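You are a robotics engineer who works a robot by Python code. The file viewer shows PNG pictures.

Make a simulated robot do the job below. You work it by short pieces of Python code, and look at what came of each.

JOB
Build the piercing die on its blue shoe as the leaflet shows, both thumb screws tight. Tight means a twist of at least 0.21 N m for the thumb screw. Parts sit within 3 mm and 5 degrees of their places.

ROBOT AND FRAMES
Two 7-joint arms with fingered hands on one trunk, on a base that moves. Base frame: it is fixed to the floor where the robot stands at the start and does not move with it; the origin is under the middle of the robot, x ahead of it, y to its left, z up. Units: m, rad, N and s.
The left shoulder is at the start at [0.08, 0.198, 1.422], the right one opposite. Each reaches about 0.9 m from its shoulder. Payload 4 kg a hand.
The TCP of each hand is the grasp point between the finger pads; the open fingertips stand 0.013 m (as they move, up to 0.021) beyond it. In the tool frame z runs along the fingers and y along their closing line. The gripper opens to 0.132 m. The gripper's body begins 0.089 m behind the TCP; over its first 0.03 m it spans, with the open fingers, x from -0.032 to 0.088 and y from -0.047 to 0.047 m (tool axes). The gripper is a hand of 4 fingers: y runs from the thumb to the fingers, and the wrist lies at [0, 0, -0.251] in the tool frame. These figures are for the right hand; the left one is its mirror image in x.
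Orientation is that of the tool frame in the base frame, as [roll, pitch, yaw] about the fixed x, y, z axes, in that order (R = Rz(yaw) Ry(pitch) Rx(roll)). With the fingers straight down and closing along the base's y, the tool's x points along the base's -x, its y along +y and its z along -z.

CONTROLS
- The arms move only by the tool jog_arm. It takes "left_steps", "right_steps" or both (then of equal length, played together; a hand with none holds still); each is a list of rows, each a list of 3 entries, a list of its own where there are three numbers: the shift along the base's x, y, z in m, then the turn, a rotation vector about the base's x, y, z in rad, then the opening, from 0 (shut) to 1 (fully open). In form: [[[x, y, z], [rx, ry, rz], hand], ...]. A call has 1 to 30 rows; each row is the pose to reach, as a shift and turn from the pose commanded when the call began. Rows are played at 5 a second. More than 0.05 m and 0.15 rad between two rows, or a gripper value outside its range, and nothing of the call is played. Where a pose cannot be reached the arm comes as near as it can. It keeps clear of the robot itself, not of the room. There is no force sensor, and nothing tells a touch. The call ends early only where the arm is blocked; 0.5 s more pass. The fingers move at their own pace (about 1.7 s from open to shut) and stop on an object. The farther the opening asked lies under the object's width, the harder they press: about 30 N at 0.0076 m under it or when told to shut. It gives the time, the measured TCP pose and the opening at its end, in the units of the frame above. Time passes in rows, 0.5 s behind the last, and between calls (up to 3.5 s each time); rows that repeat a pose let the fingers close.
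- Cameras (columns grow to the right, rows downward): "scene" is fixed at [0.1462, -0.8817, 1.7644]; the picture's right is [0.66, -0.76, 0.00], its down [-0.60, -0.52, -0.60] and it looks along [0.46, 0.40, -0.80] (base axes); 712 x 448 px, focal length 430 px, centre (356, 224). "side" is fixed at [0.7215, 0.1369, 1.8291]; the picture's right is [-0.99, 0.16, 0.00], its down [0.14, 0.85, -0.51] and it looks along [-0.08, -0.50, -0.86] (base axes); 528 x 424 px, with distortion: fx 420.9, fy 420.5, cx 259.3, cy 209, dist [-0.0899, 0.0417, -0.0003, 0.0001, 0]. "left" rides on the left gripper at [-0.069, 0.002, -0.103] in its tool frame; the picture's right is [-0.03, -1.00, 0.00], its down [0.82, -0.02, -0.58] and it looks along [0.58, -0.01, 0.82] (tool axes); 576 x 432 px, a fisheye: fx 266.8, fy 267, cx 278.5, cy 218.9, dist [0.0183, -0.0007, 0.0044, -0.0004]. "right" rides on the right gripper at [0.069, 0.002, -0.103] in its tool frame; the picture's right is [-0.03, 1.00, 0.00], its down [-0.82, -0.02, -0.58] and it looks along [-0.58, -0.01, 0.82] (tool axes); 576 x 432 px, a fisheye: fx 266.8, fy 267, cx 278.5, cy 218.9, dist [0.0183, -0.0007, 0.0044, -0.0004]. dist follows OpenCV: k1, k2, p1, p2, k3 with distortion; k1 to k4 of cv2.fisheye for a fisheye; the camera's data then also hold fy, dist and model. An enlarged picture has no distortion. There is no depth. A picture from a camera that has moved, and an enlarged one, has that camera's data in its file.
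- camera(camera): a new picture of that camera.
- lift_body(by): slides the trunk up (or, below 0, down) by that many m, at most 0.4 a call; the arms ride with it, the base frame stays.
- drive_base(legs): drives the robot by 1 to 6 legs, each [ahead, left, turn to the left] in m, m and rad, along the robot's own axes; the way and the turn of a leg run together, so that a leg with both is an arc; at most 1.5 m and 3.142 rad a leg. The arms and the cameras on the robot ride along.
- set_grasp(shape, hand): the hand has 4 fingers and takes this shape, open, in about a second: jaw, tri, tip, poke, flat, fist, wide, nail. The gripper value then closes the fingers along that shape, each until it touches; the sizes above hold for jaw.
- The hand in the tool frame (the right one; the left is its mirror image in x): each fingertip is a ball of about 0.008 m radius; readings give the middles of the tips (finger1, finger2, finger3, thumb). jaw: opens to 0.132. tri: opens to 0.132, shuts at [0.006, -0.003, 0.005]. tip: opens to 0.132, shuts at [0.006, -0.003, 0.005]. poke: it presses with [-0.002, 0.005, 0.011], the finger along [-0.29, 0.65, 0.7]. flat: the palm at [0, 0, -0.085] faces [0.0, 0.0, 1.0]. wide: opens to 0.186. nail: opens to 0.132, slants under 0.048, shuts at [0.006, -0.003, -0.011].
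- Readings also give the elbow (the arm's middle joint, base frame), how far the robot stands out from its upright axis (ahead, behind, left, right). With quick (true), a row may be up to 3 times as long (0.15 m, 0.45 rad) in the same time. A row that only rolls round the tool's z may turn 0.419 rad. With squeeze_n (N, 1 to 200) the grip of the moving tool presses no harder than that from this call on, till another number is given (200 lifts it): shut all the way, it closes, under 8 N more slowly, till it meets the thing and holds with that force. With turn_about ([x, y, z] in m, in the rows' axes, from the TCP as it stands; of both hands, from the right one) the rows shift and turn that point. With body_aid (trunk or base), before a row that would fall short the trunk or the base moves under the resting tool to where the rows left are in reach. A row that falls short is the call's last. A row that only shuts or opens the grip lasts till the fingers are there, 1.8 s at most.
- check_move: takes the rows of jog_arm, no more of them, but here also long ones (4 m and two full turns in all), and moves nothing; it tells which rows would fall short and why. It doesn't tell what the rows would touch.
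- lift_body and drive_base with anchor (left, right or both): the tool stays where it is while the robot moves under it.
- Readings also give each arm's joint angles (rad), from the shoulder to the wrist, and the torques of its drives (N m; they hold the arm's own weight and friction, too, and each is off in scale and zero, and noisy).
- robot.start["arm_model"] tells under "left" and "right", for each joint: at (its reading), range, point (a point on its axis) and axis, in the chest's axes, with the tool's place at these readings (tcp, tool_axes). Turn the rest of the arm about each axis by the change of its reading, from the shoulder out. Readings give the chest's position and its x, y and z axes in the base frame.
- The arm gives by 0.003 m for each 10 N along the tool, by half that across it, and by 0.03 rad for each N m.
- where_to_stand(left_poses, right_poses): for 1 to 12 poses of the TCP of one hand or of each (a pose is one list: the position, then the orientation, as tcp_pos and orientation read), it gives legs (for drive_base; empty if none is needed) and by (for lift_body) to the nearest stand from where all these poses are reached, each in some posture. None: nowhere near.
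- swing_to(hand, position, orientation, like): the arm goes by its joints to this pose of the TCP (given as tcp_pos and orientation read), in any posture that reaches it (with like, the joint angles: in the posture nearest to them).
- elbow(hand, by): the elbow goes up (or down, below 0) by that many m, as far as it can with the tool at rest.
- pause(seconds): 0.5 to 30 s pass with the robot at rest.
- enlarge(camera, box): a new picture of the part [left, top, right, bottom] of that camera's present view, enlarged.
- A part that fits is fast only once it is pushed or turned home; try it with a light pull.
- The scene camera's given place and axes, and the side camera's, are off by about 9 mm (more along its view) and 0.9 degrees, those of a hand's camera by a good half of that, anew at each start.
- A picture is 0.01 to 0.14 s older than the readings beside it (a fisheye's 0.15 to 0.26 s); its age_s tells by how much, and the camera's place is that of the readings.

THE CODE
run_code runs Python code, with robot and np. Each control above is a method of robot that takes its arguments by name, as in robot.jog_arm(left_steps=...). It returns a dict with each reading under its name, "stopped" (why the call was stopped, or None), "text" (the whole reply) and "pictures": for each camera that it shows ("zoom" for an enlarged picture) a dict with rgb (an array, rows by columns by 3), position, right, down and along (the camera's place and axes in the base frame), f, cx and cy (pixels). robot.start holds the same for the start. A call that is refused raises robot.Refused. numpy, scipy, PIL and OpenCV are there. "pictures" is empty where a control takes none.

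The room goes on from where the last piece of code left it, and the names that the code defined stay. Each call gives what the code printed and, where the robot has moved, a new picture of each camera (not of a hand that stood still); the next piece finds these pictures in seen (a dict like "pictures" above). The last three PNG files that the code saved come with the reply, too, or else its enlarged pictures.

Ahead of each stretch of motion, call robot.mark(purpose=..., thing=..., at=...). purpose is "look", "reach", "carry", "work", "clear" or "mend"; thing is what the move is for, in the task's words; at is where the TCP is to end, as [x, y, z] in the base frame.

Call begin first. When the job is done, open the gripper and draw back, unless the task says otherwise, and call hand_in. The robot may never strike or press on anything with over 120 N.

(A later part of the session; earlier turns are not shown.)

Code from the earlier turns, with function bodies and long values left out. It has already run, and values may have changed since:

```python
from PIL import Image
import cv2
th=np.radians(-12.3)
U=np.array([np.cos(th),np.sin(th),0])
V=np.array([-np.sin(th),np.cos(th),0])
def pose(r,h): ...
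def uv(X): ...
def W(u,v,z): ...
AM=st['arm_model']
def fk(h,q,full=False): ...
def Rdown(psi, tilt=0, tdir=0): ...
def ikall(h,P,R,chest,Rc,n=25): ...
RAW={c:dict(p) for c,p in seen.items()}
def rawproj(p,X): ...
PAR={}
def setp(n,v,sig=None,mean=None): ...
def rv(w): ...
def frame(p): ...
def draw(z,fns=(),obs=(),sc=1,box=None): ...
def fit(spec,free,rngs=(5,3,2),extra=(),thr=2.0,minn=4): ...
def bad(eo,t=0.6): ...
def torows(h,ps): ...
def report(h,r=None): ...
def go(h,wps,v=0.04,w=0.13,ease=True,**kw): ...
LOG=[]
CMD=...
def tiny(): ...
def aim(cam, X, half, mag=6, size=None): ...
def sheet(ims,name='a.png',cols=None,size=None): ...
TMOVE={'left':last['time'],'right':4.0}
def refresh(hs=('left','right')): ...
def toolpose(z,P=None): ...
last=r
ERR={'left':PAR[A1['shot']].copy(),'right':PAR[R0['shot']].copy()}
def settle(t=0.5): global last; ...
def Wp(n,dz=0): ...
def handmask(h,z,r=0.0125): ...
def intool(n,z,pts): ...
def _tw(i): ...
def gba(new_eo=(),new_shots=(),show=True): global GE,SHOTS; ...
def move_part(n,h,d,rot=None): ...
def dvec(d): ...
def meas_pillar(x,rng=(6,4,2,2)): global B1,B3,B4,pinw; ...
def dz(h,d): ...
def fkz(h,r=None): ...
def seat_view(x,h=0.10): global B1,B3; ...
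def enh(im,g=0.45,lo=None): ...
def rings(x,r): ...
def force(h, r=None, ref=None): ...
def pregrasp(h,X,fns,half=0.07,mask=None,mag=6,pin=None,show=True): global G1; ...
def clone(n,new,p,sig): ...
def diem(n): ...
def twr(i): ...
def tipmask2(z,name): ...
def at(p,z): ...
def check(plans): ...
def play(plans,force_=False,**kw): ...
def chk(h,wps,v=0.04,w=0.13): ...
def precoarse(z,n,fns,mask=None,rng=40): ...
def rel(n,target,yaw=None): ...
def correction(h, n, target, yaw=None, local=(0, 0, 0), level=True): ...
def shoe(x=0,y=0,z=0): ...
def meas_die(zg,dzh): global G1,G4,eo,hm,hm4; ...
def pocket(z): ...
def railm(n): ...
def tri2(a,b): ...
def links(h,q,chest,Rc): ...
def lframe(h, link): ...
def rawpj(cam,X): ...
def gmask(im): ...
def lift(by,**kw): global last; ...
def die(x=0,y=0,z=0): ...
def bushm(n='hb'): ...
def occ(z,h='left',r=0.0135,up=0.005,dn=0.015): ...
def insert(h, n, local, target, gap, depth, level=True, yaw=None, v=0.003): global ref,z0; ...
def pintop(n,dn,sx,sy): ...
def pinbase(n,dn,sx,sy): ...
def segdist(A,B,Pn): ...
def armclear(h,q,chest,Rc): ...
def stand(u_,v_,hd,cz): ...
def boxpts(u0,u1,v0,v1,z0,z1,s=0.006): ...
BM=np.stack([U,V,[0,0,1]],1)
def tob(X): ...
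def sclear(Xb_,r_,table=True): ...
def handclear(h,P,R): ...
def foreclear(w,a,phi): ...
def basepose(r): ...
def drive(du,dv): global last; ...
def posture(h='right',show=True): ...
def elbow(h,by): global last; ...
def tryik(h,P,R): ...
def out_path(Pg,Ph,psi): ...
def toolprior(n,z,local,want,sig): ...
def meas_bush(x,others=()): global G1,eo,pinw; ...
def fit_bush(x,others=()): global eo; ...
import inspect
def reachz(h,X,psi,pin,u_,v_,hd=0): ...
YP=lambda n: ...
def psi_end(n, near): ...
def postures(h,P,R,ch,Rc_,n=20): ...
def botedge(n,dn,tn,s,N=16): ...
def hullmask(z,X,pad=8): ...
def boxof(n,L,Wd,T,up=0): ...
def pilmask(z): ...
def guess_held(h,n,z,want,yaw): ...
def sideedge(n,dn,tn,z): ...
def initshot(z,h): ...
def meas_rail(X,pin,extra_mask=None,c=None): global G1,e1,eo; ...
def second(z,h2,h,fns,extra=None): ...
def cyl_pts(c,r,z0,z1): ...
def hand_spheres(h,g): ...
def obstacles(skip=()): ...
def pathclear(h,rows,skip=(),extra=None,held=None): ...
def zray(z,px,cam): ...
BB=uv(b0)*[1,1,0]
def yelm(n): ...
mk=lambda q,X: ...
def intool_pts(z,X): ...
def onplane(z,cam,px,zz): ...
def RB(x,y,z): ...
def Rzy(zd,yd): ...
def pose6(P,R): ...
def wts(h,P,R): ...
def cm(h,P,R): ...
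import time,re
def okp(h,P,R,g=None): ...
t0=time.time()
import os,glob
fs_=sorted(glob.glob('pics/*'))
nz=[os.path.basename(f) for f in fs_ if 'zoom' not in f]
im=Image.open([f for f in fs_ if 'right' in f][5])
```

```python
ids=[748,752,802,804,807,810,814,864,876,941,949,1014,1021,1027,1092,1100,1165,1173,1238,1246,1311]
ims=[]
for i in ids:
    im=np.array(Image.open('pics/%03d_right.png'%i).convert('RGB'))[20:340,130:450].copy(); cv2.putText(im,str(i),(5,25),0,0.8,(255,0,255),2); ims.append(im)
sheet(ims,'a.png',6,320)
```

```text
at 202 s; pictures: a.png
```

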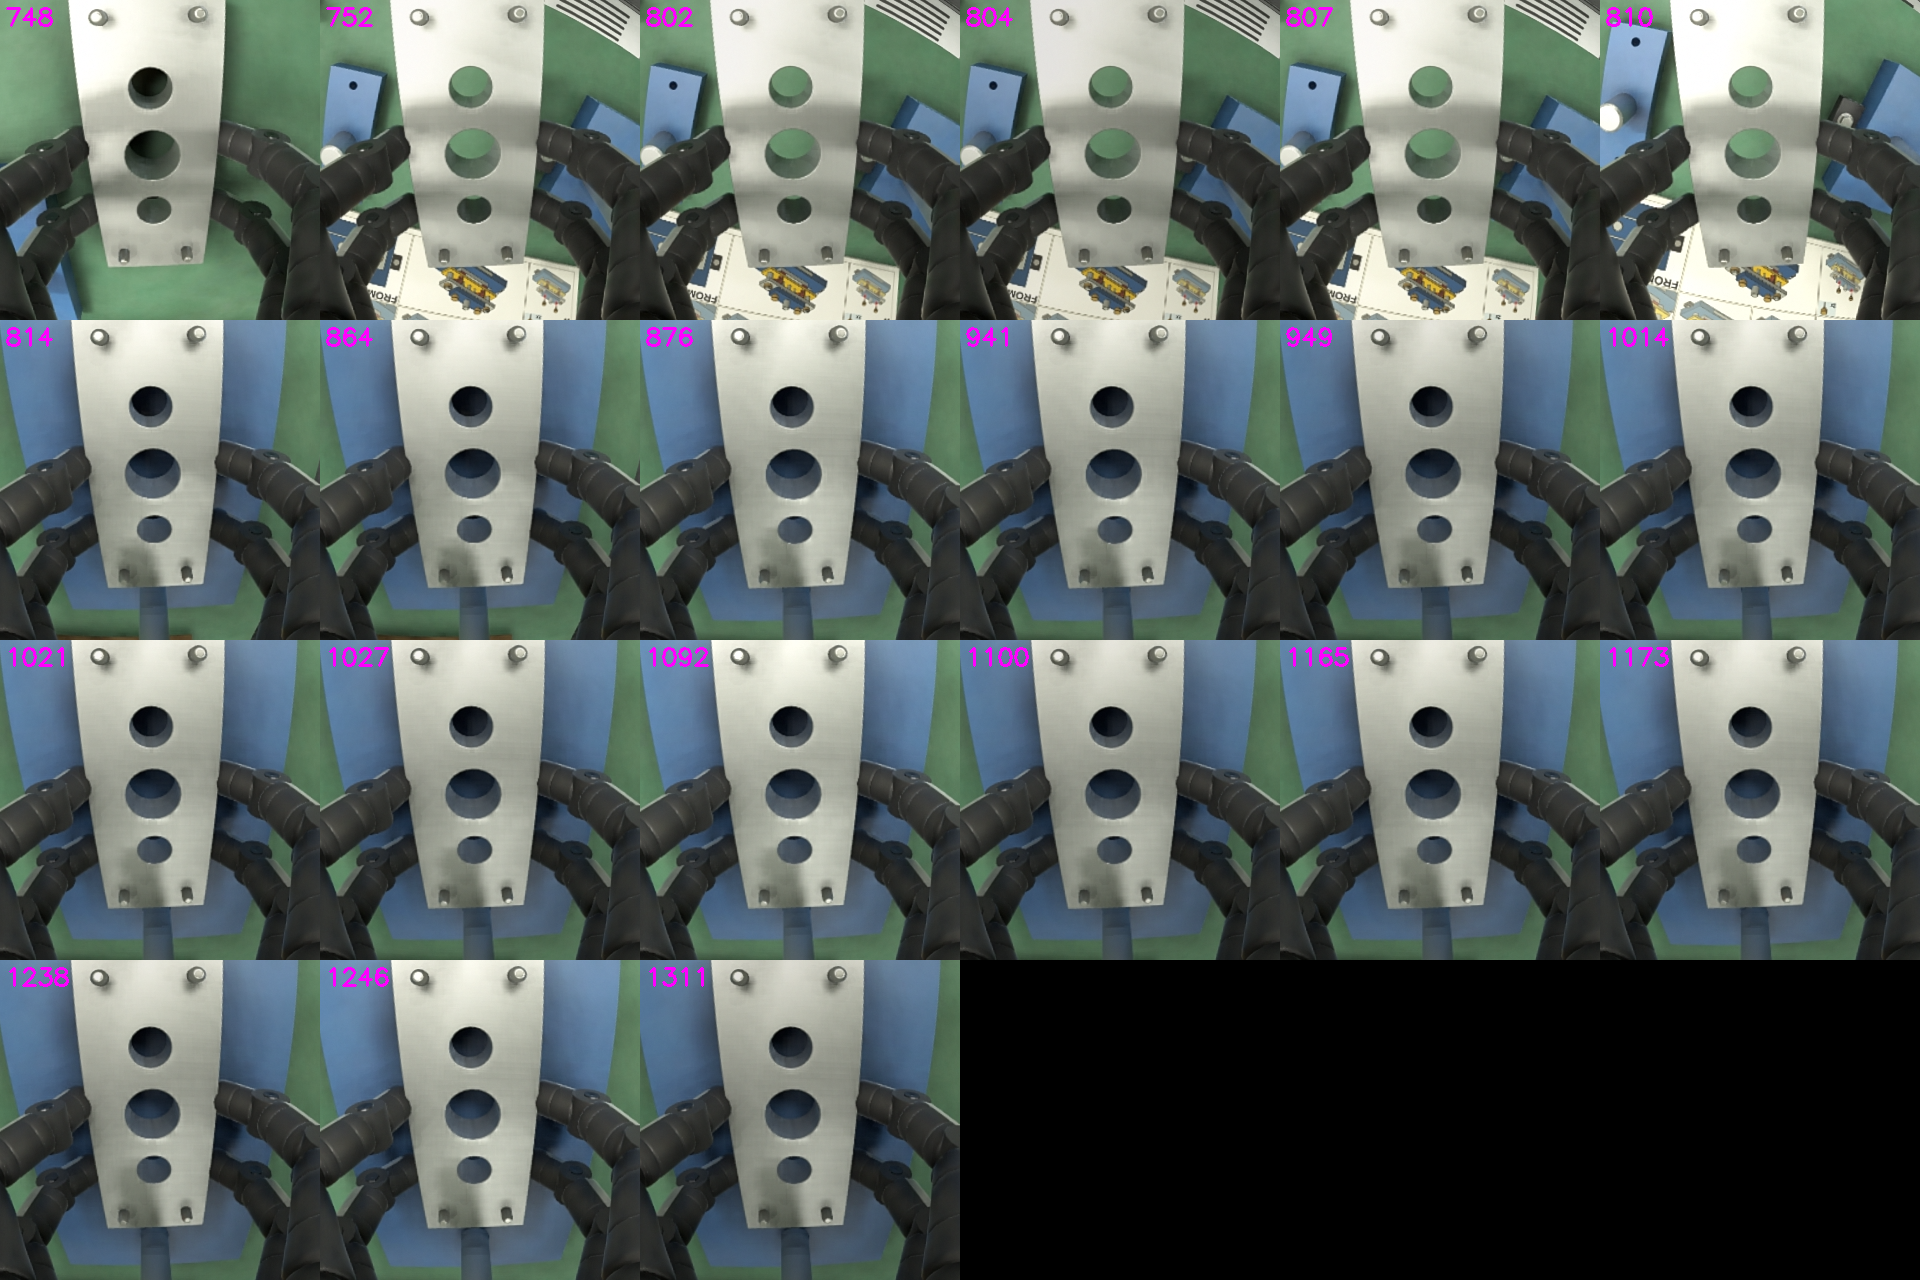

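```python
nP=np.array([0.79,0,0.613]); nP/=np.linalg.norm(nP)
def Rtilt(a): # fingers lean back toward the column by a (deg); camera on the upper side
    a=np.radians(a); return Rzy([-np.sin(a),0,-np.cos(a)],[0,-1,0])
print(np.allclose(Rtilt(0),Rdown(0)))
lo,hi=np.array(AM['left']['range']).T
def showik(h,Pr,R,cz,n=12):
    c,Rc0=stand(BB[0],BB[1],0,cz); S=ikall(h,RB(*Pr),R,c,Rc0,n=n)
    print(np.round(Pr,3),cz,len(S),*( [np.round(S[i],2) for i in sorted({0,len(S)//2,len(S)-1})] if len(S) else []))
Cg=np.array([-0.0405,0.0394,0.280])
for cz in(1.025,0.95,0.85):
    for d_,a in((0.013,52),(0.06,52)): showik('left',Cg+nP*d_,Rtilt(a),cz)
    showik('left',(0.12,0.06,0.42),Rtilt(35),cz); showik('left',(0.22,0.04,0.50),Rtilt(15),cz)
print(okp('left',RB(*(Cg+nP*0.011)),Rtilt(52),0.132)); tiny()
```

```text
True
[-0.03   0.039  0.288] 1.025 0
[0.007 0.039 0.317] 1.025 0
[0.12 0.06 0.42] 1.025 6 [-0.64 -0.86  1.18  0.89  2.77  2.12  1.44] [-0.64 -0.43  0.24  1.63  2.53  2.5   1.27] [-0.64 -0.14 -0.33  1.94  2.49  2.55  1.24]
[0.22 0.04 0.5 ] 1.025 6 [-0.65 -1.01  1.41  1.11  2.56  2.14  1.49] [-0.65 -0.58  0.63  1.71  2.25  2.6   1.22] [-0.65 -0.29  0.1   2.04  2.04  2.84  1.01]
[-0.03   0.039  0.288] 0.95 0
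[0.007 0.039 0.317] 0.95 0
[0.12 0.06 0.42] 0.95 3 [-0.64 -1.15  1.57  0.88  2.69  2.25  1.39] [-0.64 -1.01  1.26  1.17  2.56  2.46  1.29] [-0.64 -0.86  0.99  1.39  2.41  2.66  1.17]
[0.22 0.04 0.5 ] 0.95 3 [-0.65 -1.15  1.61  1.22  2.39  2.4   1.35] [-0.65 -1.01  1.39  1.39  2.25  2.6   1.21] [-0.65 -0.86  1.17  1.55  2.03  2.85  1.  ]
[-0.03   0.039  0.288] 0.85 0
[0.007 0.039 0.317] 0.85 4 [-0.9  -0.72  0.61  1.53  2.81  2.6   1.51] [-0.9  -0.43  0.05  1.88  2.7   2.77  1.42] [-0.9  -0.29 -0.23  2.03  2.68  2.79  1.41]
[0.12 0.06 0.42] 0.85 0
[0.22 0.04 0.5 ] 0.85 0
-0.45
at 202 s; pictures: scene, side, t.png
```

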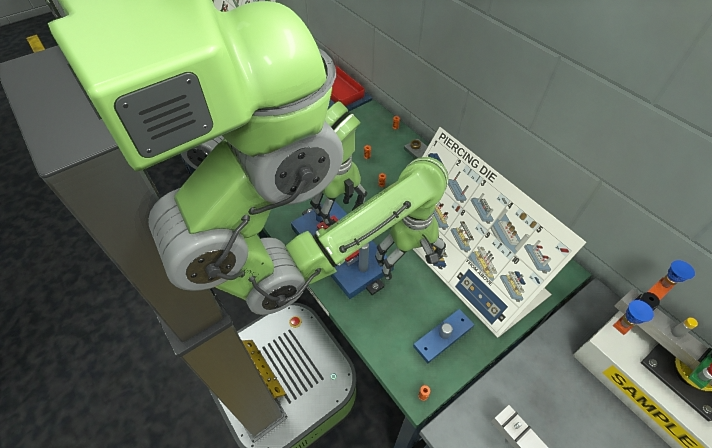

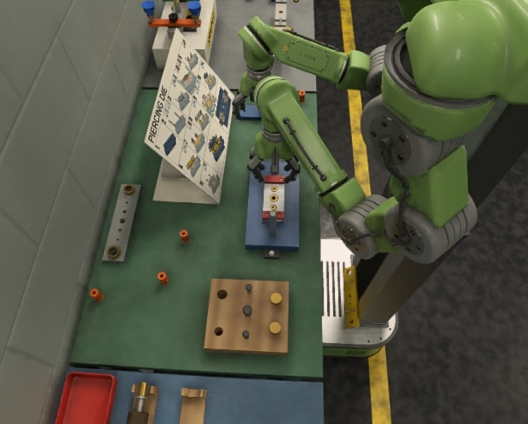

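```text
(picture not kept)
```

```python
src=inspect.getsource(ikall).replace('def ikall','def ikall2').replace(' or qq[5]<0','')
exec(src)
def showik(h,Pr,R,cz,n=16):
    c,Rc0=stand(BB[0],BB[1],0,cz); S=ikall2(h,RB(*Pr),R,c,Rc0,n=n); lo,hi=np.array(AM[h]['range']).T; out=[]
    if len(S):
        for sg in(1,-1):
            for s5 in(1,-1):
                T=S[(np.sign(S[:,5])==sg)&(np.sign(S[:,4])==s5)]
                if len(T):
                    mg=np.minimum(T-lo,hi-T)[:,:6].min(1); out.append('%s m%.2f'%(np.round(T[mg.argmax()],2).tolist(),mg.max()))
    print(h,np.round(Pr,3),cz,*out)
for h in('left','right'):
    for cz in(1.025,0.975,0.9,0.8):
        showik(h,Cg+nP*0.012,Rtilt(52),cz)
for cz in(1.025,0.975):
    for P_,a in(((0.05,0.04,0.35),45),((0.12,0.06,0.42),30),((0.22,0.04,0.50),15),((0.265,-0.024,cz-0.44),0)): showik('left',P_,Rtilt(a),cz)
```

```text
left [-0.031  0.039  0.287] 1.025 [-1.06, -0.19, 0.18, 0.75, -2.85, 1.64, 1.72] m0.01 [-1.06, -0.19, 0.18, 0.75, 1.27, -1.64, -0.43] m0.63
left [-0.031  0.039  0.287] 0.975 [-1.06, -0.4, 0.32, 1.03, 1.34, -1.84, -0.2] m0.75
left [-0.031  0.039  0.287] 0.9 [-1.06, -0.51, 0.24, 1.48, 1.5, -2.13, 0.14] m0.64
left [-0.031  0.039  0.287] 0.8 [-1.06, -0.72, 0.46, 1.75, 1.77, -2.46, 0.56] m0.40
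right [-0.031  0.039  0.287] 1.025 [-1.21, 0.13, 0.02, 0.56, -2.7, 1.52, -1.33] m0.16 [-1.21, 0.13, 0.02, 0.56, 1.33, -1.52, 2.7] m0.47
right [-0.031  0.039  0.287] 0.975 [-1.21, -0.19, 0.31, 0.83, -2.83, 1.73, -1.22] m0.03 [-1.21, -0.19, 0.31, 0.83, 1.37, -1.73, 2.98] m0.65
right [-0.031  0.039  0.287] 0.9 [-1.21, -0.62, 1.41, 0.05, -2.78, 1.64, -1.26] m0.02 [-1.21, -0.4, 0.45, 1.18, 1.49, -1.98, -2.98] m0.65
right [-0.031  0.039  0.287] 0.8 [-1.21, -0.51, 0.47, 1.58, 1.73, -2.32, -2.53] m0.54
left [0.05 0.04 0.35] 1.025 [-0.82, -0.4, 0.37, 1.12, 1.24, -2.06, -0.17] m0.75
left [0.12 0.06 0.42] 1.025 [-0.69, -0.3, -0.13, 1.92, 2.55, 2.43, 1.37] m0.31 [-0.69, -0.62, 0.51, 1.54, 1.19, -2.31, -0.01] m0.53
left [0.22 0.04 0.5 ] 1.025 [-0.65, -0.72, 0.89, 1.53, 2.36, 2.45, 1.32] m0.41 [-0.65, -0.72, 0.89, 1.53, 1.11, -2.45, 0.07] m0.41
left [ 0.265 -0.024  0.585] 1.025 [-0.87, -0.72, 1.16, 1.5, 2.15, 2.51, 1.45] m0.35 [-0.87, -0.72, 1.16, 1.5, 0.99, -2.51, 0.29] m0.35
left [0.05 0.04 0.35] 0.975 [-0.82, -0.19, -0.24, 1.73, 2.83, 2.36, 1.51] m0.04 [-0.82, -0.51, 0.42, 1.34, 1.39, -2.28, 0.05] m0.58
left [0.12 0.06 0.42] 0.975 [-0.69, -0.83, 0.85, 1.48, 2.54, 2.45, 1.37] m0.32 [-0.69, -0.83, 0.85, 1.48, 1.29, -2.45, 0.11] m0.32
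left [0.22 0.04 0.5 ] 0.975 [-0.65, -0.94, 1.27, 1.4, 2.31, 2.52, 1.27] m0.21 [-0.65, -0.94, 1.27, 1.4, 1.17, -2.52, 0.13] m0.21
left [ 0.265 -0.024  0.535] 0.975 [-0.87, -0.72, 1.16, 1.5, 2.15, 2.51, 1.45] m0.35 [-0.87, -0.72, 1.16, 1.5, 0.99, -2.51, 0.29] m0.35
at 202 s; pictures: none, as the robot has not moved
```

```python
q0=np.array(last['left_joint angles'])
def sim(q0,q1,cz,h='left'):
    for t in np.linspace(0,1,9):
        q=q0+t*(np.array(q1)-q0); P,R,pts,axs=fk(h,q,True); print(round(t,2),'tcp',np.round(P+[0,0,cz],3),'wrist',np.round(pts[5]+[0,0,cz],3),'z',np.round(R[:,2],2))
def bestq(h,Pr,R,cz,sg=-1):
    c,Rc0=stand(BB[0],BB[1],0,cz); S=ikall2(h,RB(*Pr),R,c,Rc0,n=24); lo,hi=np.array(AM[h]['range']).T; T=S[np.sign(S[:,5])==sg]
    return T[np.minimum(T-lo,hi-T)[:,:6].min(1).argmax()]
for Pr,a in(((0.07,0.06,0.40),45),((0.12,0.12,0.42),35)):
    q1=bestq('left',Pr,Rtilt(a),1.025); print(np.round(q1,2)); sim(q0,q1,1.025)
print('right hand',uv(CMD['right'][0])-BB-[0,0,0.4])
```

```text
[-0.69 -0.59  0.6   1.2   1.35 -2.33 -0.05]
0.0 tcp [ 0.268 -0.024  0.584] wrist [ 0.268 -0.023  0.835] z [ 0. -0. -1.]
0.12 tcp [0.398 0.035 0.591] wrist [ 0.274 -0.02   0.803] z [ 0.49  0.22 -0.84]
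0.25 tcp [0.494 0.032 0.65 ] wrist [ 0.279 -0.015  0.769] z [ 0.86  0.19 -0.48]
0.38 tcp [ 0.528 -0.037  0.706] wrist [ 0.28  -0.008  0.736] z [ 0.99 -0.12 -0.12]
0.5 tcp [ 0.488 -0.138  0.711] wrist [0.279 0.002 0.703] z [ 0.83 -0.56  0.03]
0.62 tcp [ 0.386 -0.211  0.649] wrist [0.276 0.014 0.67 ] z [ 0.44 -0.89 -0.08]
0.75 tcp [ 0.253 -0.205  0.546] wrist [0.269 0.028 0.638] z [-0.07 -0.93 -0.37]
0.88 tcp [ 0.133 -0.105  0.449] wrist [0.26  0.043 0.607] z [-0.5  -0.59 -0.63]
1.0 tcp [0.07 0.06 0.4 ] wrist [0.248 0.06  0.578] z [-0.71  0.   -0.71]
[-0.4  -0.73  0.66  1.41  1.19 -2.46 -0.21]
0.0 tcp [ 0.268 -0.024  0.584] wrist [ 0.268 -0.023  0.835] z [ 0. -0. -1.]
0.12 tcp [0.408 0.051 0.601] wrist [ 0.278 -0.009  0.808] z [ 0.51  0.24 -0.82]
0.25 tcp [0.506 0.069 0.677] wrist [0.286 0.006 0.781] z [ 0.88  0.25 -0.41]
0.38 tcp [0.542 0.015 0.747] wrist [0.291 0.024 0.754] z [ 1.   -0.03 -0.03]
0.5 tcp [ 0.512 -0.077  0.755] wrist [0.293 0.042 0.727] z [ 0.87 -0.47  0.11]
0.62 tcp [ 0.428 -0.149  0.684] wrist [0.291 0.061 0.7  ] z [ 0.54 -0.84 -0.06]
0.75 tcp [ 0.312 -0.144  0.566] wrist [0.285 0.081 0.675] z [ 0.11 -0.89 -0.43]
0.88 tcp [ 0.197 -0.044  0.46 ] wrist [0.277 0.101 0.65 ] z [-0.32 -0.58 -0.75]
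1.0 tcp [0.12 0.12 0.42] wrist [0.264 0.12  0.626] z [-0.57  0.   -0.82]
right hand [ 0.3152 -0.2199  0.5724]
at 202 s; pictures: none, as the robot has not moved
```

```python
qr=np.array(last['right_joint angles']); Pr_,Rr_,ptsr,_=fk('right',qr,True)
Sr=hand_spheres('right',0.097); RS=np.c_[Pr_+Sr[:,:3]@Rr_.T,Sr[:,3]]
RS=np.vstack([RS]+[np.r_[ptsr[3]+t*(ptsr[5]-ptsr[3]),0.055] for t in np.linspace(0,1,8)])
def swingclear(q0,q1,g=0.048):
    Sl=hand_spheres('left',g); best=9; mx=0; dev=0; P0=fk('left',q0)[0]; P1=fk('left',q1)[0]
    for t in np.linspace(0,1,31):
        P,R=fk('left',q0+t*(q1-q0)); X=P+Sl[:,:3]@R.T; D=np.linalg.norm(X[:,None]-RS[None,:,:3],axis=2)-Sl[:,3][:,None]-RS[None,:,3]
        best=min(best,D.min()); mx=max(mx,(X[:,0]+Sl[:,3]).max()); dev=max(dev,segdist(P0,P1,P[None]))
    return round(best,3),round(mx,3),round(dev,3)
for Pr,a in(((0.12,0.18,0.42),35),((0.10,0.22,0.40),40),((0.08,0.26,0.40),40),((0.05,0.2,0.37),50),((0.12,0.3,0.42),35)):
    q1=bestq('left',Pr,Rtilt(a),1.025); print(Pr,np.round(q1,2),swingclear(q0,q1))
```

```text
(0.12, 0.18, 0.42) [-0.1  -0.8   0.71  1.41  1.04 -2.49 -0.49] (np.float64(0.089), np.float64(0.574), np.float64(0.349))
(0.1, 0.22, 0.4) [ 0.12 -0.73  0.64  1.32  0.89 -2.48 -0.72] (np.float64(0.089), np.float64(0.589), np.float64(0.366))
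(0.08, 0.26, 0.4) [ 0.36 -0.73  0.58  1.38  0.68 -2.42 -1.01] (np.float64(0.089), np.float64(0.596), np.float64(0.394))
(0.05, 0.2, 0.37) [ 0.01 -0.66  0.6   1.08  0.92 -2.42 -0.65] (np.float64(0.089), np.float64(0.589), np.float64(0.341))
(0.12, 0.3, 0.42) [ 0.5  -0.73  0.72  1.34  0.61 -2.39 -1.18] (np.float64(0.089), np.float64(0.611), np.float64(0.425))
at 202 s; pictures: none, as the robot has not moved
```

```python
refresh()
sc_=robot.camera(camera='scene')['pictures']['scene']; RAW['scene']=dict(RAW['scene'],rgb=sc_['rgb'])
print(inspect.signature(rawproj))
foot=np.array([W(u_,v_,0) for u_ in np.linspace(-1.1,-0.55,12) for v_ in np.linspace(-0.3,0.35,10)])
ims=[]
for c in('left','right','scene'):
    im=RAW[c]['rgb'].copy()
    try: q=np.array([rawproj(RAW[c],X) for X in foot])
    except Exception as ex: q=np.array([rawproj(c,X) for X in foot])
    for a in q.reshape(len(foot),-1): cv2.circle(im,(int(a[0]),int(a[1])),1,(255,0,255),-1)
    ims.append(im)
sheet(ims,'a.png',3,660)
```

```text
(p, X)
at 202 s; pictures: a.png
```

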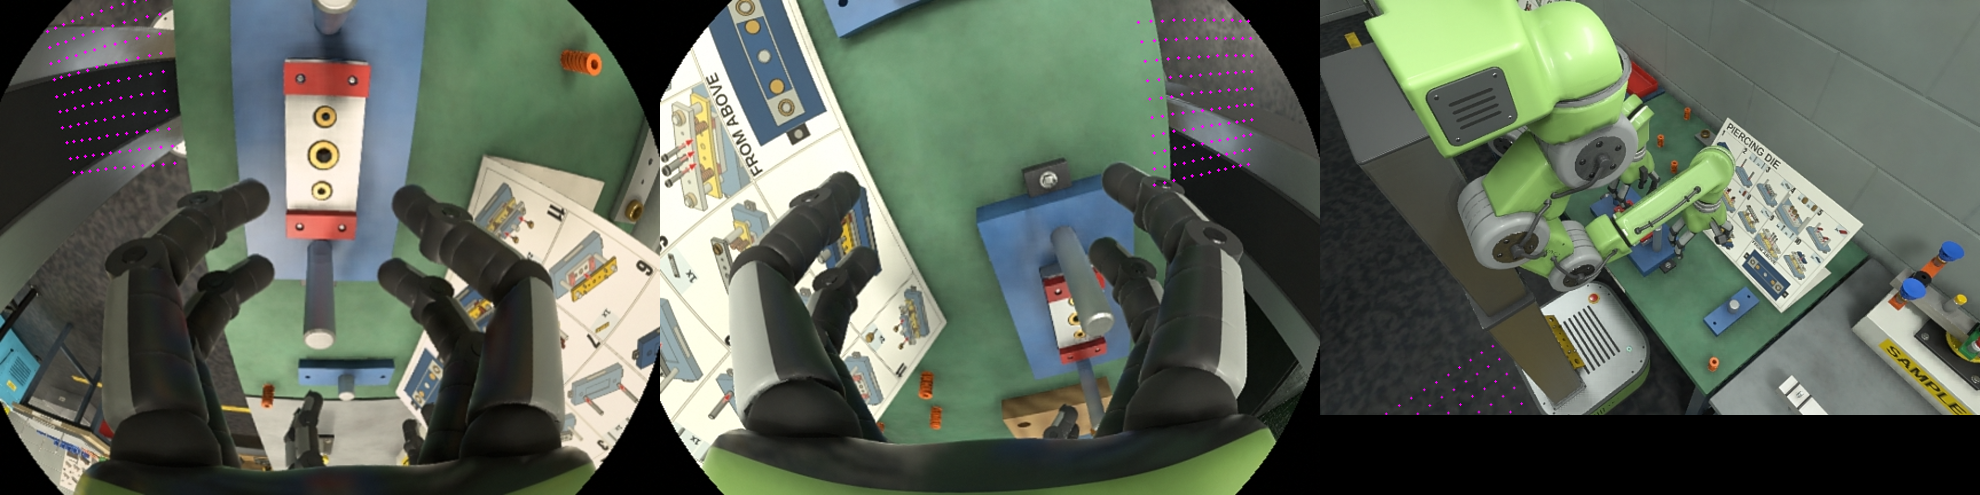

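```python
robot.mark(purpose='mend',thing='fallen yellow stripper plate',at=(RB(*Cg)-0.5*U).tolist())
drive(-0.5,0.0); settle(0.5)
b0,h0=basepose(last); BB=uv(b0)*[1,1,0]; print(BB,h0-th)
z4=robot.enlarge(camera='side',box=[420,215,528,345])['pictures']['zoom']; sheet([z4],'a.png',1,700)
```

```text
asked -0.5 0.0 chest moved [-0.4996 -0.0058  0.0013] turn 0.0177 [-0.151, -0.2643, -0.195] None
left t 205.2 cmd [-0.4914 -0.0066  0.9829] psi 270.4 read-cmd mm [ 0.6  0.7 -0.1] rot [-0.002  0.001  0.014] open 0.0477 chest z 1.4261
   q [-0.864, -0.518, 0.829, 1.724, 1.941, 2.761, -0.337] tau [2.54, 2.35, 9.53, 5.4, -0.23, 0.18, -0.03]
right t 205.2 cmd [-0.4449 -0.2022  0.9724] psi 254.6 read-cmd mm [ 4.3 -0.7 -1.4] rot [ 0.001 -0.     0.017] open 0.0967 chest z 1.4261
   q [0.106, -0.922, 1.124, 1.674, 2.234, 2.396, -0.742] tau [-1.4, 2.78, 10.96, 4.27, 0.01, 0.25, 0.11]
[-0.7626  0.0127  0.    ] 0.0190254108869011
at 206 s; pictures: scene, right, left, side, a.png
```

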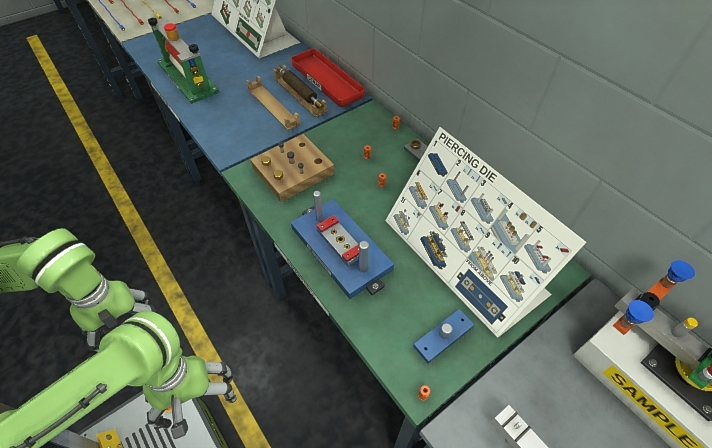

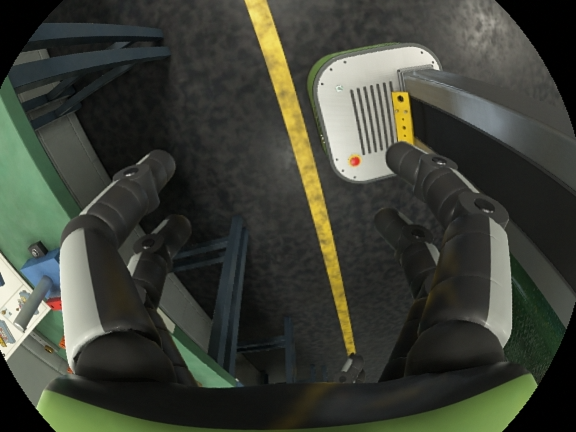

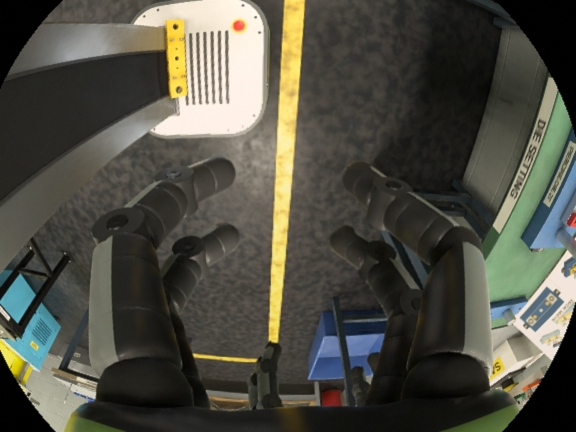

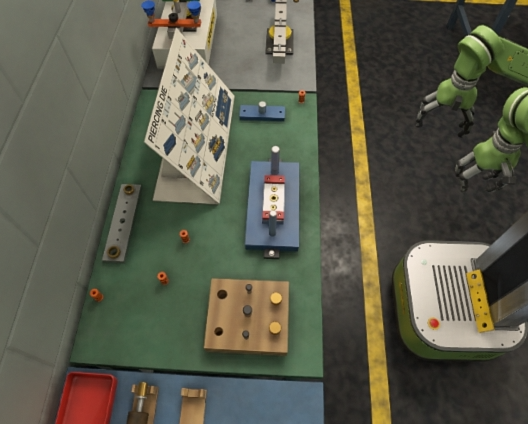

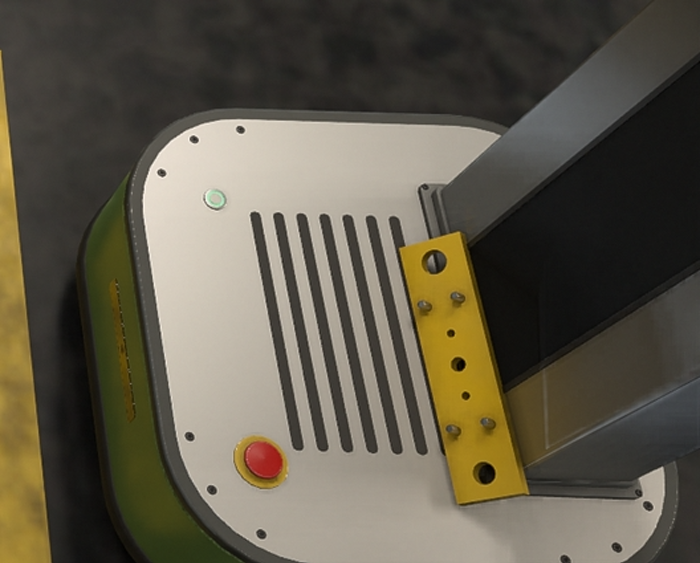

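```python
HD=0.0185
def turncmd(a):
    for h in CMD: CMD[h]=(CMD[h][0],rv([0,0,a])@CMD[h][1],CMD[h][2])
turncmd(0.017); CMD['right']=(CMD['right'][0]+0.004*U,)+CMD['right'][1:]
def BMr(): return rv([0,0,HD])@BM
def RB(x,y,z): return W(*BB)+BMr()@np.array([x,y,z])
def Rzy(zd,yd):
    z=BMr()@np.array(zd,float); z/=np.linalg.norm(z); y=BMr()@np.array(yd,float); y-=z*(z@y); y/=np.linalg.norm(y); return np.stack([np.cross(y,z),y,z],1)
def torb(X): return (np.array(X)-W(*BB))@BMr()
def bestq(h,Pr,R,cz,sg=-1):
    c,Rc0=stand(BB[0],BB[1],np.degrees(HD),cz); S=ikall2(h,RB(*Pr),R,c,Rc0,n=24); lo,hi=np.array(AM[h]['range']).T; T=S[np.sign(S[:,5])==sg]
    return T[np.minimum(T-lo,hi-T)[:,:6].min(1).argmax()]
def swing(h,P,R,q):
    global last
    r=robot.swing_to(hand=h,position=[float(x) for x in P],orientation=pose6(P,R)[3:],like=[float(x) for x in q]); last=r; TMOVE[h]=r['time']
    CMD[h]=(np.array(P),R,CMD[h][2]); print(r['stopped']); report(h); LOG.append((r['time'],dict(CMD),{k:v for k,v in r.items() if k!='pictures'}))
    if r['stopped']: CMD[h]=pose(r,h)+(CMD[h][2],); raise RuntimeError(r['stopped'])
robot.mark(purpose='mend',thing='fallen yellow stripper plate',at=RB(0.08,0.16,0.39).tolist())
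lift(-0.4)
Pr=(0.08,0.16,0.39); q1=bestq('left',Pr,Rtilt(45),1.025); print(np.round(q1,2),swingclear(np.array(last['left_joint angles']),q1))
try: swing('left',RB(*Pr),Rtilt(45),q1)
except robot.Refused as ex: print('refused',ex)
```

```text
left t 209.0 cmd [-0.4914 -0.0066  0.5829] psi 271.4 read-cmd mm [ -2.    0.9 165.2] rot [-0.002  0.001 -0.003] open 0.0477 chest z 1.1923
   q [-0.864, -0.501, 0.798, 1.74, 1.934, 2.768, -0.344] tau [2.35, 3.27, 8.92, 5.95, -0.18, -0.01, 0.02]
right t 209.0 cmd [-0.4409 -0.2022  0.5724] psi 255.5 read-cmd mm [ -1.8  -0.2 165.5] rot [ 0.    -0.001 -0.   ] open 0.0967 chest z 1.1923
   q [0.105, -0.901, 1.096, 1.686, 2.227, 2.405, -0.747] tau [-1.29, 3.36, 10.36, 4.29, 0.13, 0.11, 0.22]
[-0.21 -0.73  0.72  1.13  1.09 -2.43 -0.44] (np.float64(0.08), np.float64(0.576), np.float64(0.325))
None
left t 214.5 cmd [-0.6856  0.1742  0.39  ] psi 1.1 read-cmd mm [-0.3  1.9  1.9] rot [-0.002 -0.002 -0.003] open 0.0478 chest z 1.1875
   q [-0.213, 0.131, 0.054, 0.237, 0.564, -1.417, -1.075] tau [2.28, 3.26, 2.97, 0.44, -0.16, -0.46, 0.02]
at 215 s; pictures: scene, right, left, side
```

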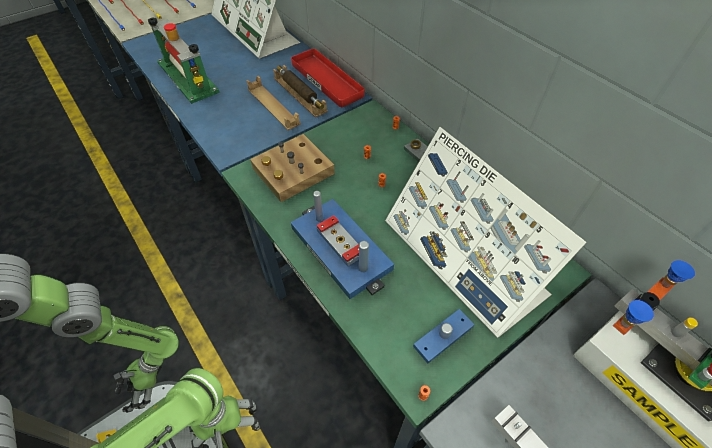

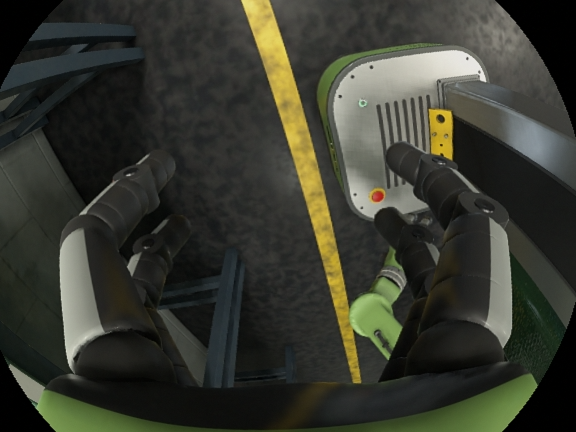

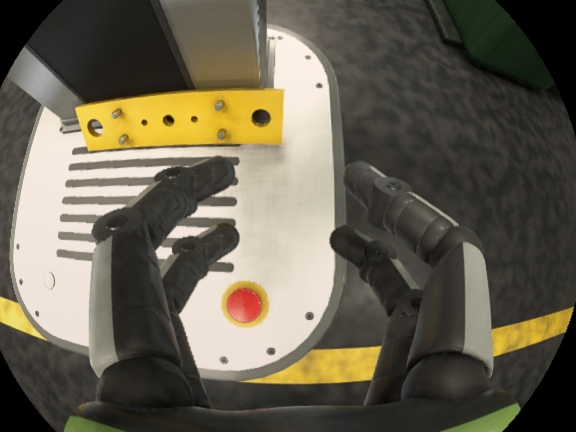

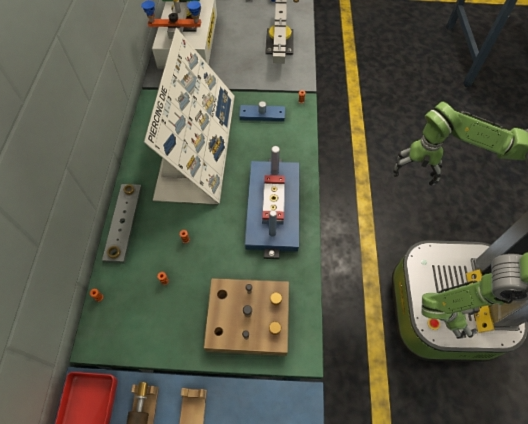

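```python
for t,c,r in LOG[-2:]:
    print('\n'.join(l for l in r['text'].split('\n') if not re.match('(left|right)_',l))); print('--')
CMD['right']=(CMD['right'][0]+[0,0,0.1655],)+CMD['right'][1:]; report('right')
```

```text
time: 209.0
right hand out of reach, approached as far as the arm can: row 1 (row 1: the arm would meet the robot's body; short by 0.164 m and 0.0 rad)
trunk travel left (down, up): [-0.599, 0.241]
robot x, y, heading: [-0.1511, -0.2642, -0.195]
stands out: [0.396, 0.275, 0.343, 0.316]
chest position: [-0.1515, -0.2662, 1.1923]
chest axes: [[0.9809, -0.1943, -0.0006], [0.1943, 0.9809, 0.0004], [0.0005, -0.0005, 1.0]]
--
time: 214.5
trunk travel left (down, up): [-0.599, 0.241]
robot x, y, heading: [-0.1511, -0.2642, -0.195]
stands out: [0.396, 0.275, 0.278, 0.316]
chest position: [-0.151, -0.2645, 1.1875]
chest axes: [[0.9809, -0.1943, -0.0007], [0.1943, 0.9809, 0.0001], [0.0007, -0.0002, 1.0]]
--
right t 214.5 cmd [-0.4409 -0.2022  0.7379] psi 255.5 read-cmd mm [-0.  -0.2 -2. ] rot [ 0.    -0.001 -0.   ] open 0.0967 chest z 1.1875
   q [0.105, -0.929, 1.14, 1.669, 2.231, 2.402, -0.745] tau [-1.34, 2.88, 11.0, 4.49, 0.09, 0.18, 0.17]
at 215 s; pictures: none, as the robot has not moved
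```

```python
robot.mark(purpose='mend',thing='right arm clear of the column',at=(CMD['right'][0]+0.12*U+0.02*V-[0,0,0.03]).tolist())
go('right',[(CMD['right'][0]+0.12*U+0.02*V-[0,0,0.03],None,None)])
def lift(by,**kw):
    global last
    z0=last['chest position'][2]; p0={h:np.array(last[h+'_tcp_pos']) for h in CMD}; r=robot.lift_body(by=by,**kw); last=r; anc=kw.get('anchor')
    note=[l for l in r['text'].split('\n') if l.split(':')[0] not in r]; print(note,r['stopped'])
    for h in CMD:
        if anc not in(h,'both'):
            dzm=r[h+'_tcp_pos'][2]-p0[h][2]; CMD[h]=(CMD[h][0]+[0,0,by if abs(dzm-by)<0.005 else dzm],)+CMD[h][1:]
        TMOVE[h]=r['time']; report(h)
    LOG.append((r['time'],dict(CMD),{k:v for k,v in r.items() if k!='pictures'}))
    if r['stopped']: raise RuntimeError(r['stopped'])
robot.mark(purpose='mend',thing='fallen yellow stripper plate',at=CMD['left'][0].tolist())
lift(-0.2,anchor='left')
```

```text
right t 216.0 cmd [-0.3209 -0.1822  0.7079] psi 255.5 read-cmd mm [ 0.2 -1.5  0.6] rot [0.    0.002 0.001] open 0.1001 chest z 1.1866
   q [0.023, -0.417, 0.995, 1.262, 2.279, 2.33, -0.613] tau [-0.82, 8.95, 13.13, 4.71, 0.1, 0.09, 0.21]
[] None
left t 218.1 cmd [-0.6856  0.1742  0.39  ] psi 1.1 read-cmd mm [0.3 0.3 2.8] rot [-0.001  0.001 -0.002] open 0.0478 chest z 1.1819
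   q [-0.215, 0.016, 0.122, 0.379, 0.607, -1.539, -1.011] tau [2.3, 2.0, 3.5, 0.98, -0.13, -0.5, 0.02]
right t 218.1 cmd [-0.3209 -0.1822  0.6855] psi 255.5 read-cmd mm [-0.4 -2.1  0.6] rot [ 0.001 -0.     0.   ] open 0.1001 chest z 1.1819
   q [0.023, -0.372, 0.881, 1.316, 2.299, 2.304, -0.595] tau [-1.36, 9.24, 13.08, 4.6, 0.04, 0.17, 0.15]
at 218 s; pictures: scene, right, side
```

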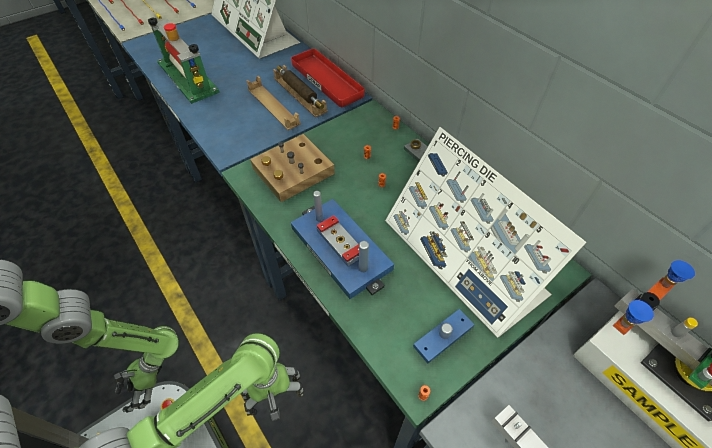

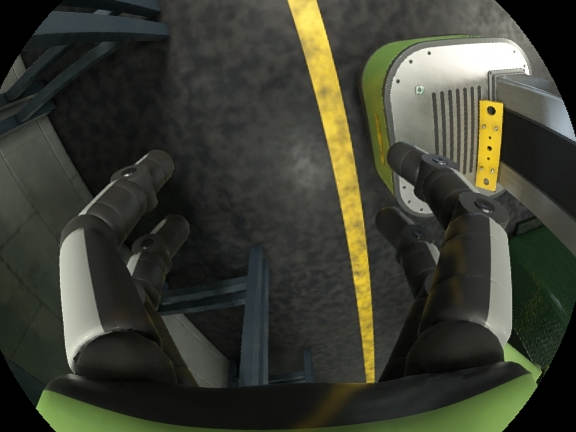

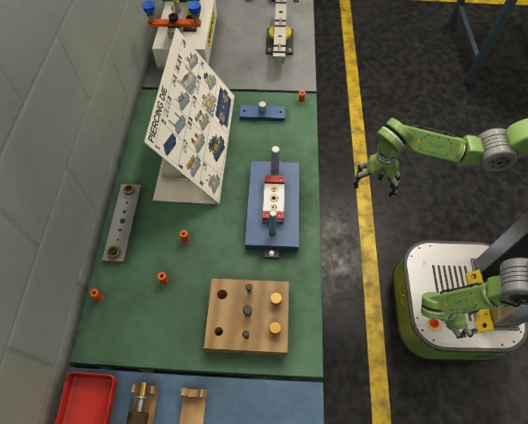

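```python
print(last['text'])
t=robot.check_move(right_steps=[[[0,0,-0.05],[0,0,0],0.75],[[0,0,-0.2],[0,0,0],0.75]])['text']; print(t[:600])
print(cm('left',RB(*(Cg+nP*0.04)),Rtilt(52))); tiny()
```

```text
time: 218.1
left_tcp_pos: [-0.0414, -0.1252, 0.3928]
left_orientation: [3.14, 0.786, -0.199]
left_opening: 0.0478
left_shape: tri
left_fingertips: [[-0.0181, 0.0311, 0.004], [0.0182, 0.0323, 0.0046], [0.0185, -0.0307, 0.0066], [-0.019, -0.0327, 0.0051]]
left_joint angles: [-0.215, 0.016, 0.122, 0.379, 0.607, -1.539, -1.011]
left_joint torques: [2.3, 2.0, 3.5, 0.98, -0.13, -0.5, 0.02]
left_elbow: [0.0207, -0.1127, 0.8519]
right_tcp_pos: [0.2379, -0.5533, 0.6861]
right_orientation: [3.14, 0.001, -2.038]
right_opening: 0.1001
right_shape: jaw
right_fingertips: [[0.0172, 0.0563, 0.0063], [-0.0179, 0.0569, 0.006], [-0.0176, -0.0581, 0.0058], [0.018, -0.0578, 0.0062]]
right_joint angles: [0.023, -0.372, 0.881, 1.316, 2.299, 2.304, -0.595]
right_joint torques: [-1.36, 9.24, 13.08, 4.6, 0.04, 0.17, 0.15]
right_elbow: [-0.0626, -0.4867, 0.8992]
right hand out of reach, approached as far as the arm can: row 1
trunk travel left (down, up): [-0.592, 0.248]
robot x, y, heading: [-0.1511, -0.2642, -0.195]
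stands out: [0.516, 0.275, 0.278, 0.299]
chest position: [-0.1493, -0.2657, 1.1819]
chest axes: [[0.9809, -0.1943, -0.0012], [0.1943, 0.9809, 0.0001], [0.0011, -0.0003, 1.0]]
every row is in reach
right fingertips at the last pose, as now bent (base frame): [[0.179, -0.542, 0.481], [0.195, -0.51, 0.481], [0.297, -0.562, 0.481], [0.281, -0.594, 0.481]]
left hand would fall short: row 1 (row 1: the arm is stretched; short by 0.155 m and 0.105 rad; the last pose is in reach with the trunk moved by -0.2 m; with body_aid the robot looks for a place from which the rows are in reach)
at 218 s; pictures: scene, side, t.png
```

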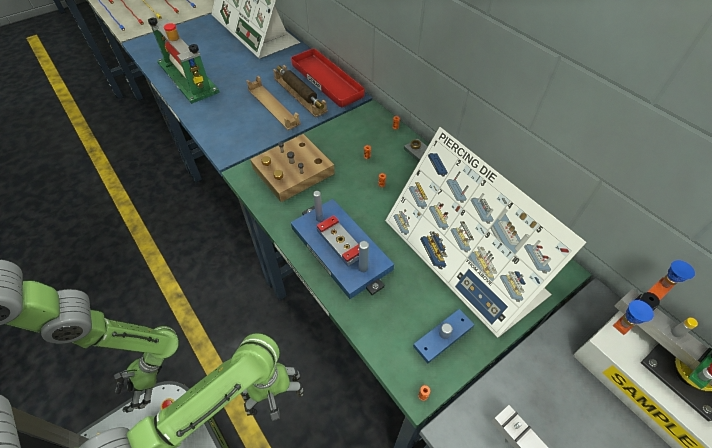

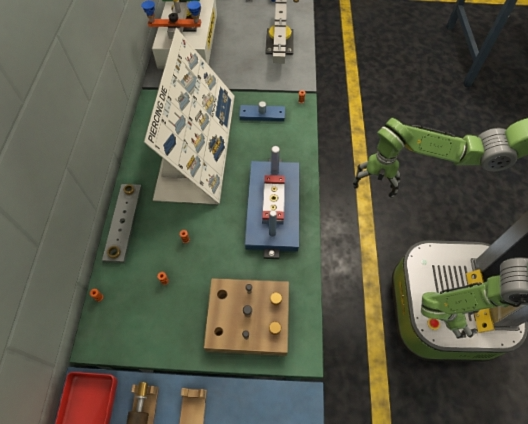

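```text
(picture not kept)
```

```python
robot.mark(purpose='mend',thing='fallen yellow stripper plate',at=RB(0.025,0.039,0.335).tolist())
go('left',[(RB(0.025,0.039,0.535),Rtilt(52),0.132)])
lift(-0.2)
```

```text
left t 219.8 cmd [-0.7383  0.0522  0.535 ] psi 1.1 read-cmd mm [0.3 0.4 1.2] rot [ 0.002 -0.006 -0.003] open 0.1029 chest z 1.1819
   q [-0.846, -0.642, 0.972, 0.614, 1.286, -1.998, -0.258] tau [2.51, 0.28, 7.1, 3.48, 0.39, -0.17, 0.01]
[] None
left t 222.7 cmd [-0.7383  0.0522  0.335 ] psi 1.1 read-cmd mm [ 0.  -0.6  0.9] rot [-0.    -0.003 -0.001] open 0.1316 chest z 0.9832
   q [-0.841, -0.628, 0.948, 0.627, 1.292, -2.004, -0.258] tau [2.44, 0.42, 6.93, 3.33, 0.25, -0.03, -0.02]
right t 222.7 cmd [-0.3209 -0.1822  0.4855] psi 255.5 read-cmd mm [-1.4 -1.9  2.5] rot [ 0.    -0.001 -0.   ] open 0.1001 chest z 0.9832
   q [0.024, -0.363, 0.86, 1.332, 2.295, 2.309, -0.599] tau [-1.54, 9.91, 12.75, 4.31, 0.13, 0.09, 0.22]
at 223 s; pictures: scene, right, left, side
```

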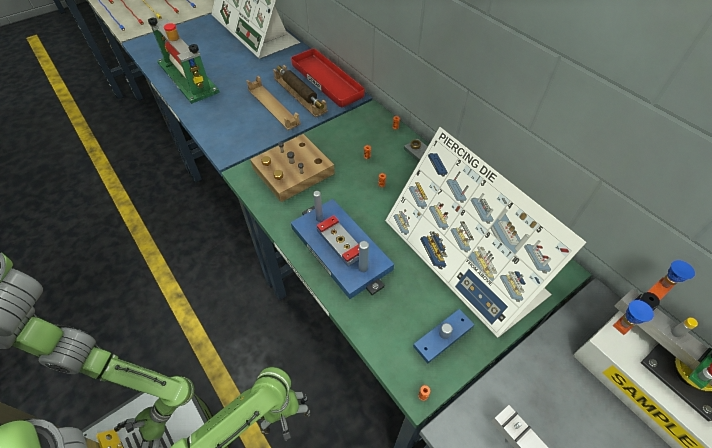

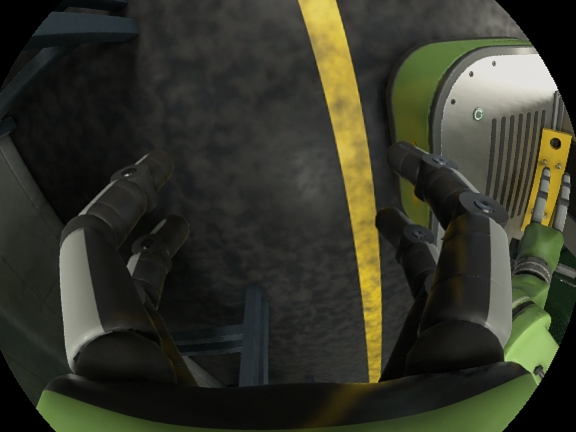

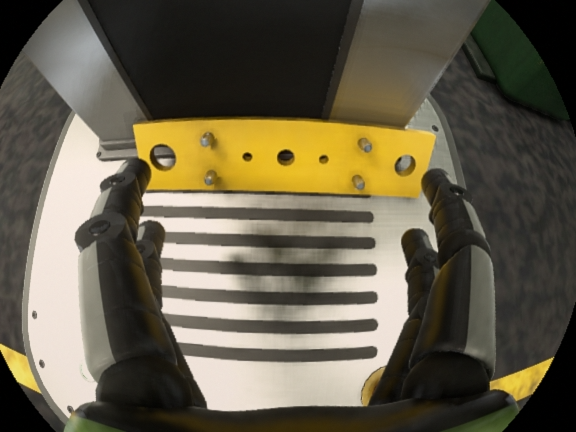

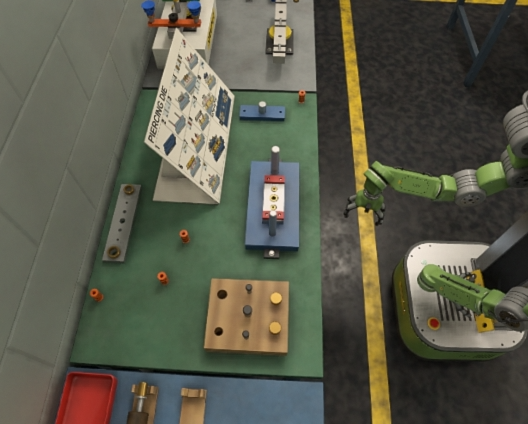

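```python
from scipy.optimize import least_squares as _ls
def setframe(n,o,R,sig=(0.005,0.005,0.005,0.1,0.1,0.1)):
    best=None
    for y0 in(0,1.5,3,-1.5):
        s=_ls(lambda a:(frame(np.r_[uv(o),a])[1]-R).ravel(),[y0,0,0])
        if best is None or (s.cost<best.cost+1e-9 and np.linalg.norm(s.x[1:])<np.linalg.norm(best.x[1:])) or s.cost<best.cost-1e-9: best=s
    setp(n,list(np.r_[uv(o),best.x]),list(sig))
xl=BMr()@[0,1,0]; zl=BMr()@nP; setframe('hy',RB(*Cg),np.stack([xl,np.cross(zl,xl),zl],1)); print(PAR['hy'])
def platefit(z,n='hy',fns=None,mask=None,rngs=(12,6,3,2),free=()):
    fns=fns or yelm(n)+YP(n); mask=mask or handmask('left',z)
    precoarse(z,n,fns,mask,rng=50); e,sd=fit([(z,fns,mask)],[n]+list(free),rngs)
    p,R=toolpose(z); o,Rn=frame(PAR[n]); print('centre in tool',np.round((o-p)@R*1000,1),'axes in tool',np.round(R.T@Rn,3).tolist(),bad(e)); return e
settle(); refresh(['left']); ERR['left']=np.zeros(6)
G1=aim('left',RB(*Cg),0.135,mag=5); initshot(G1,'left')
e=platefit(G1); print(torb(Wp('hy')))
sheet([draw(G1,yelm('hy')+YP('hy'),e)],'a.png',1,1400)
```

```text
[-0.8038  0.0514  0.28    1.5893 -0.0169  0.9107]
centre in tool [ 5.9 -1.3 86. ] axes in tool [[0.001, -1.0, -0.015], [-1.0, -0.001, 0.001], [-0.001, 0.015, -1.0]] [('left4', 0.8), ('left7', 0.8), ('left8', 0.8), ('left9', 0.6), ('left10', 0.6)]
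[-0.0391  0.0403  0.2774]
at 223 s; pictures: scene, side, a.png
```

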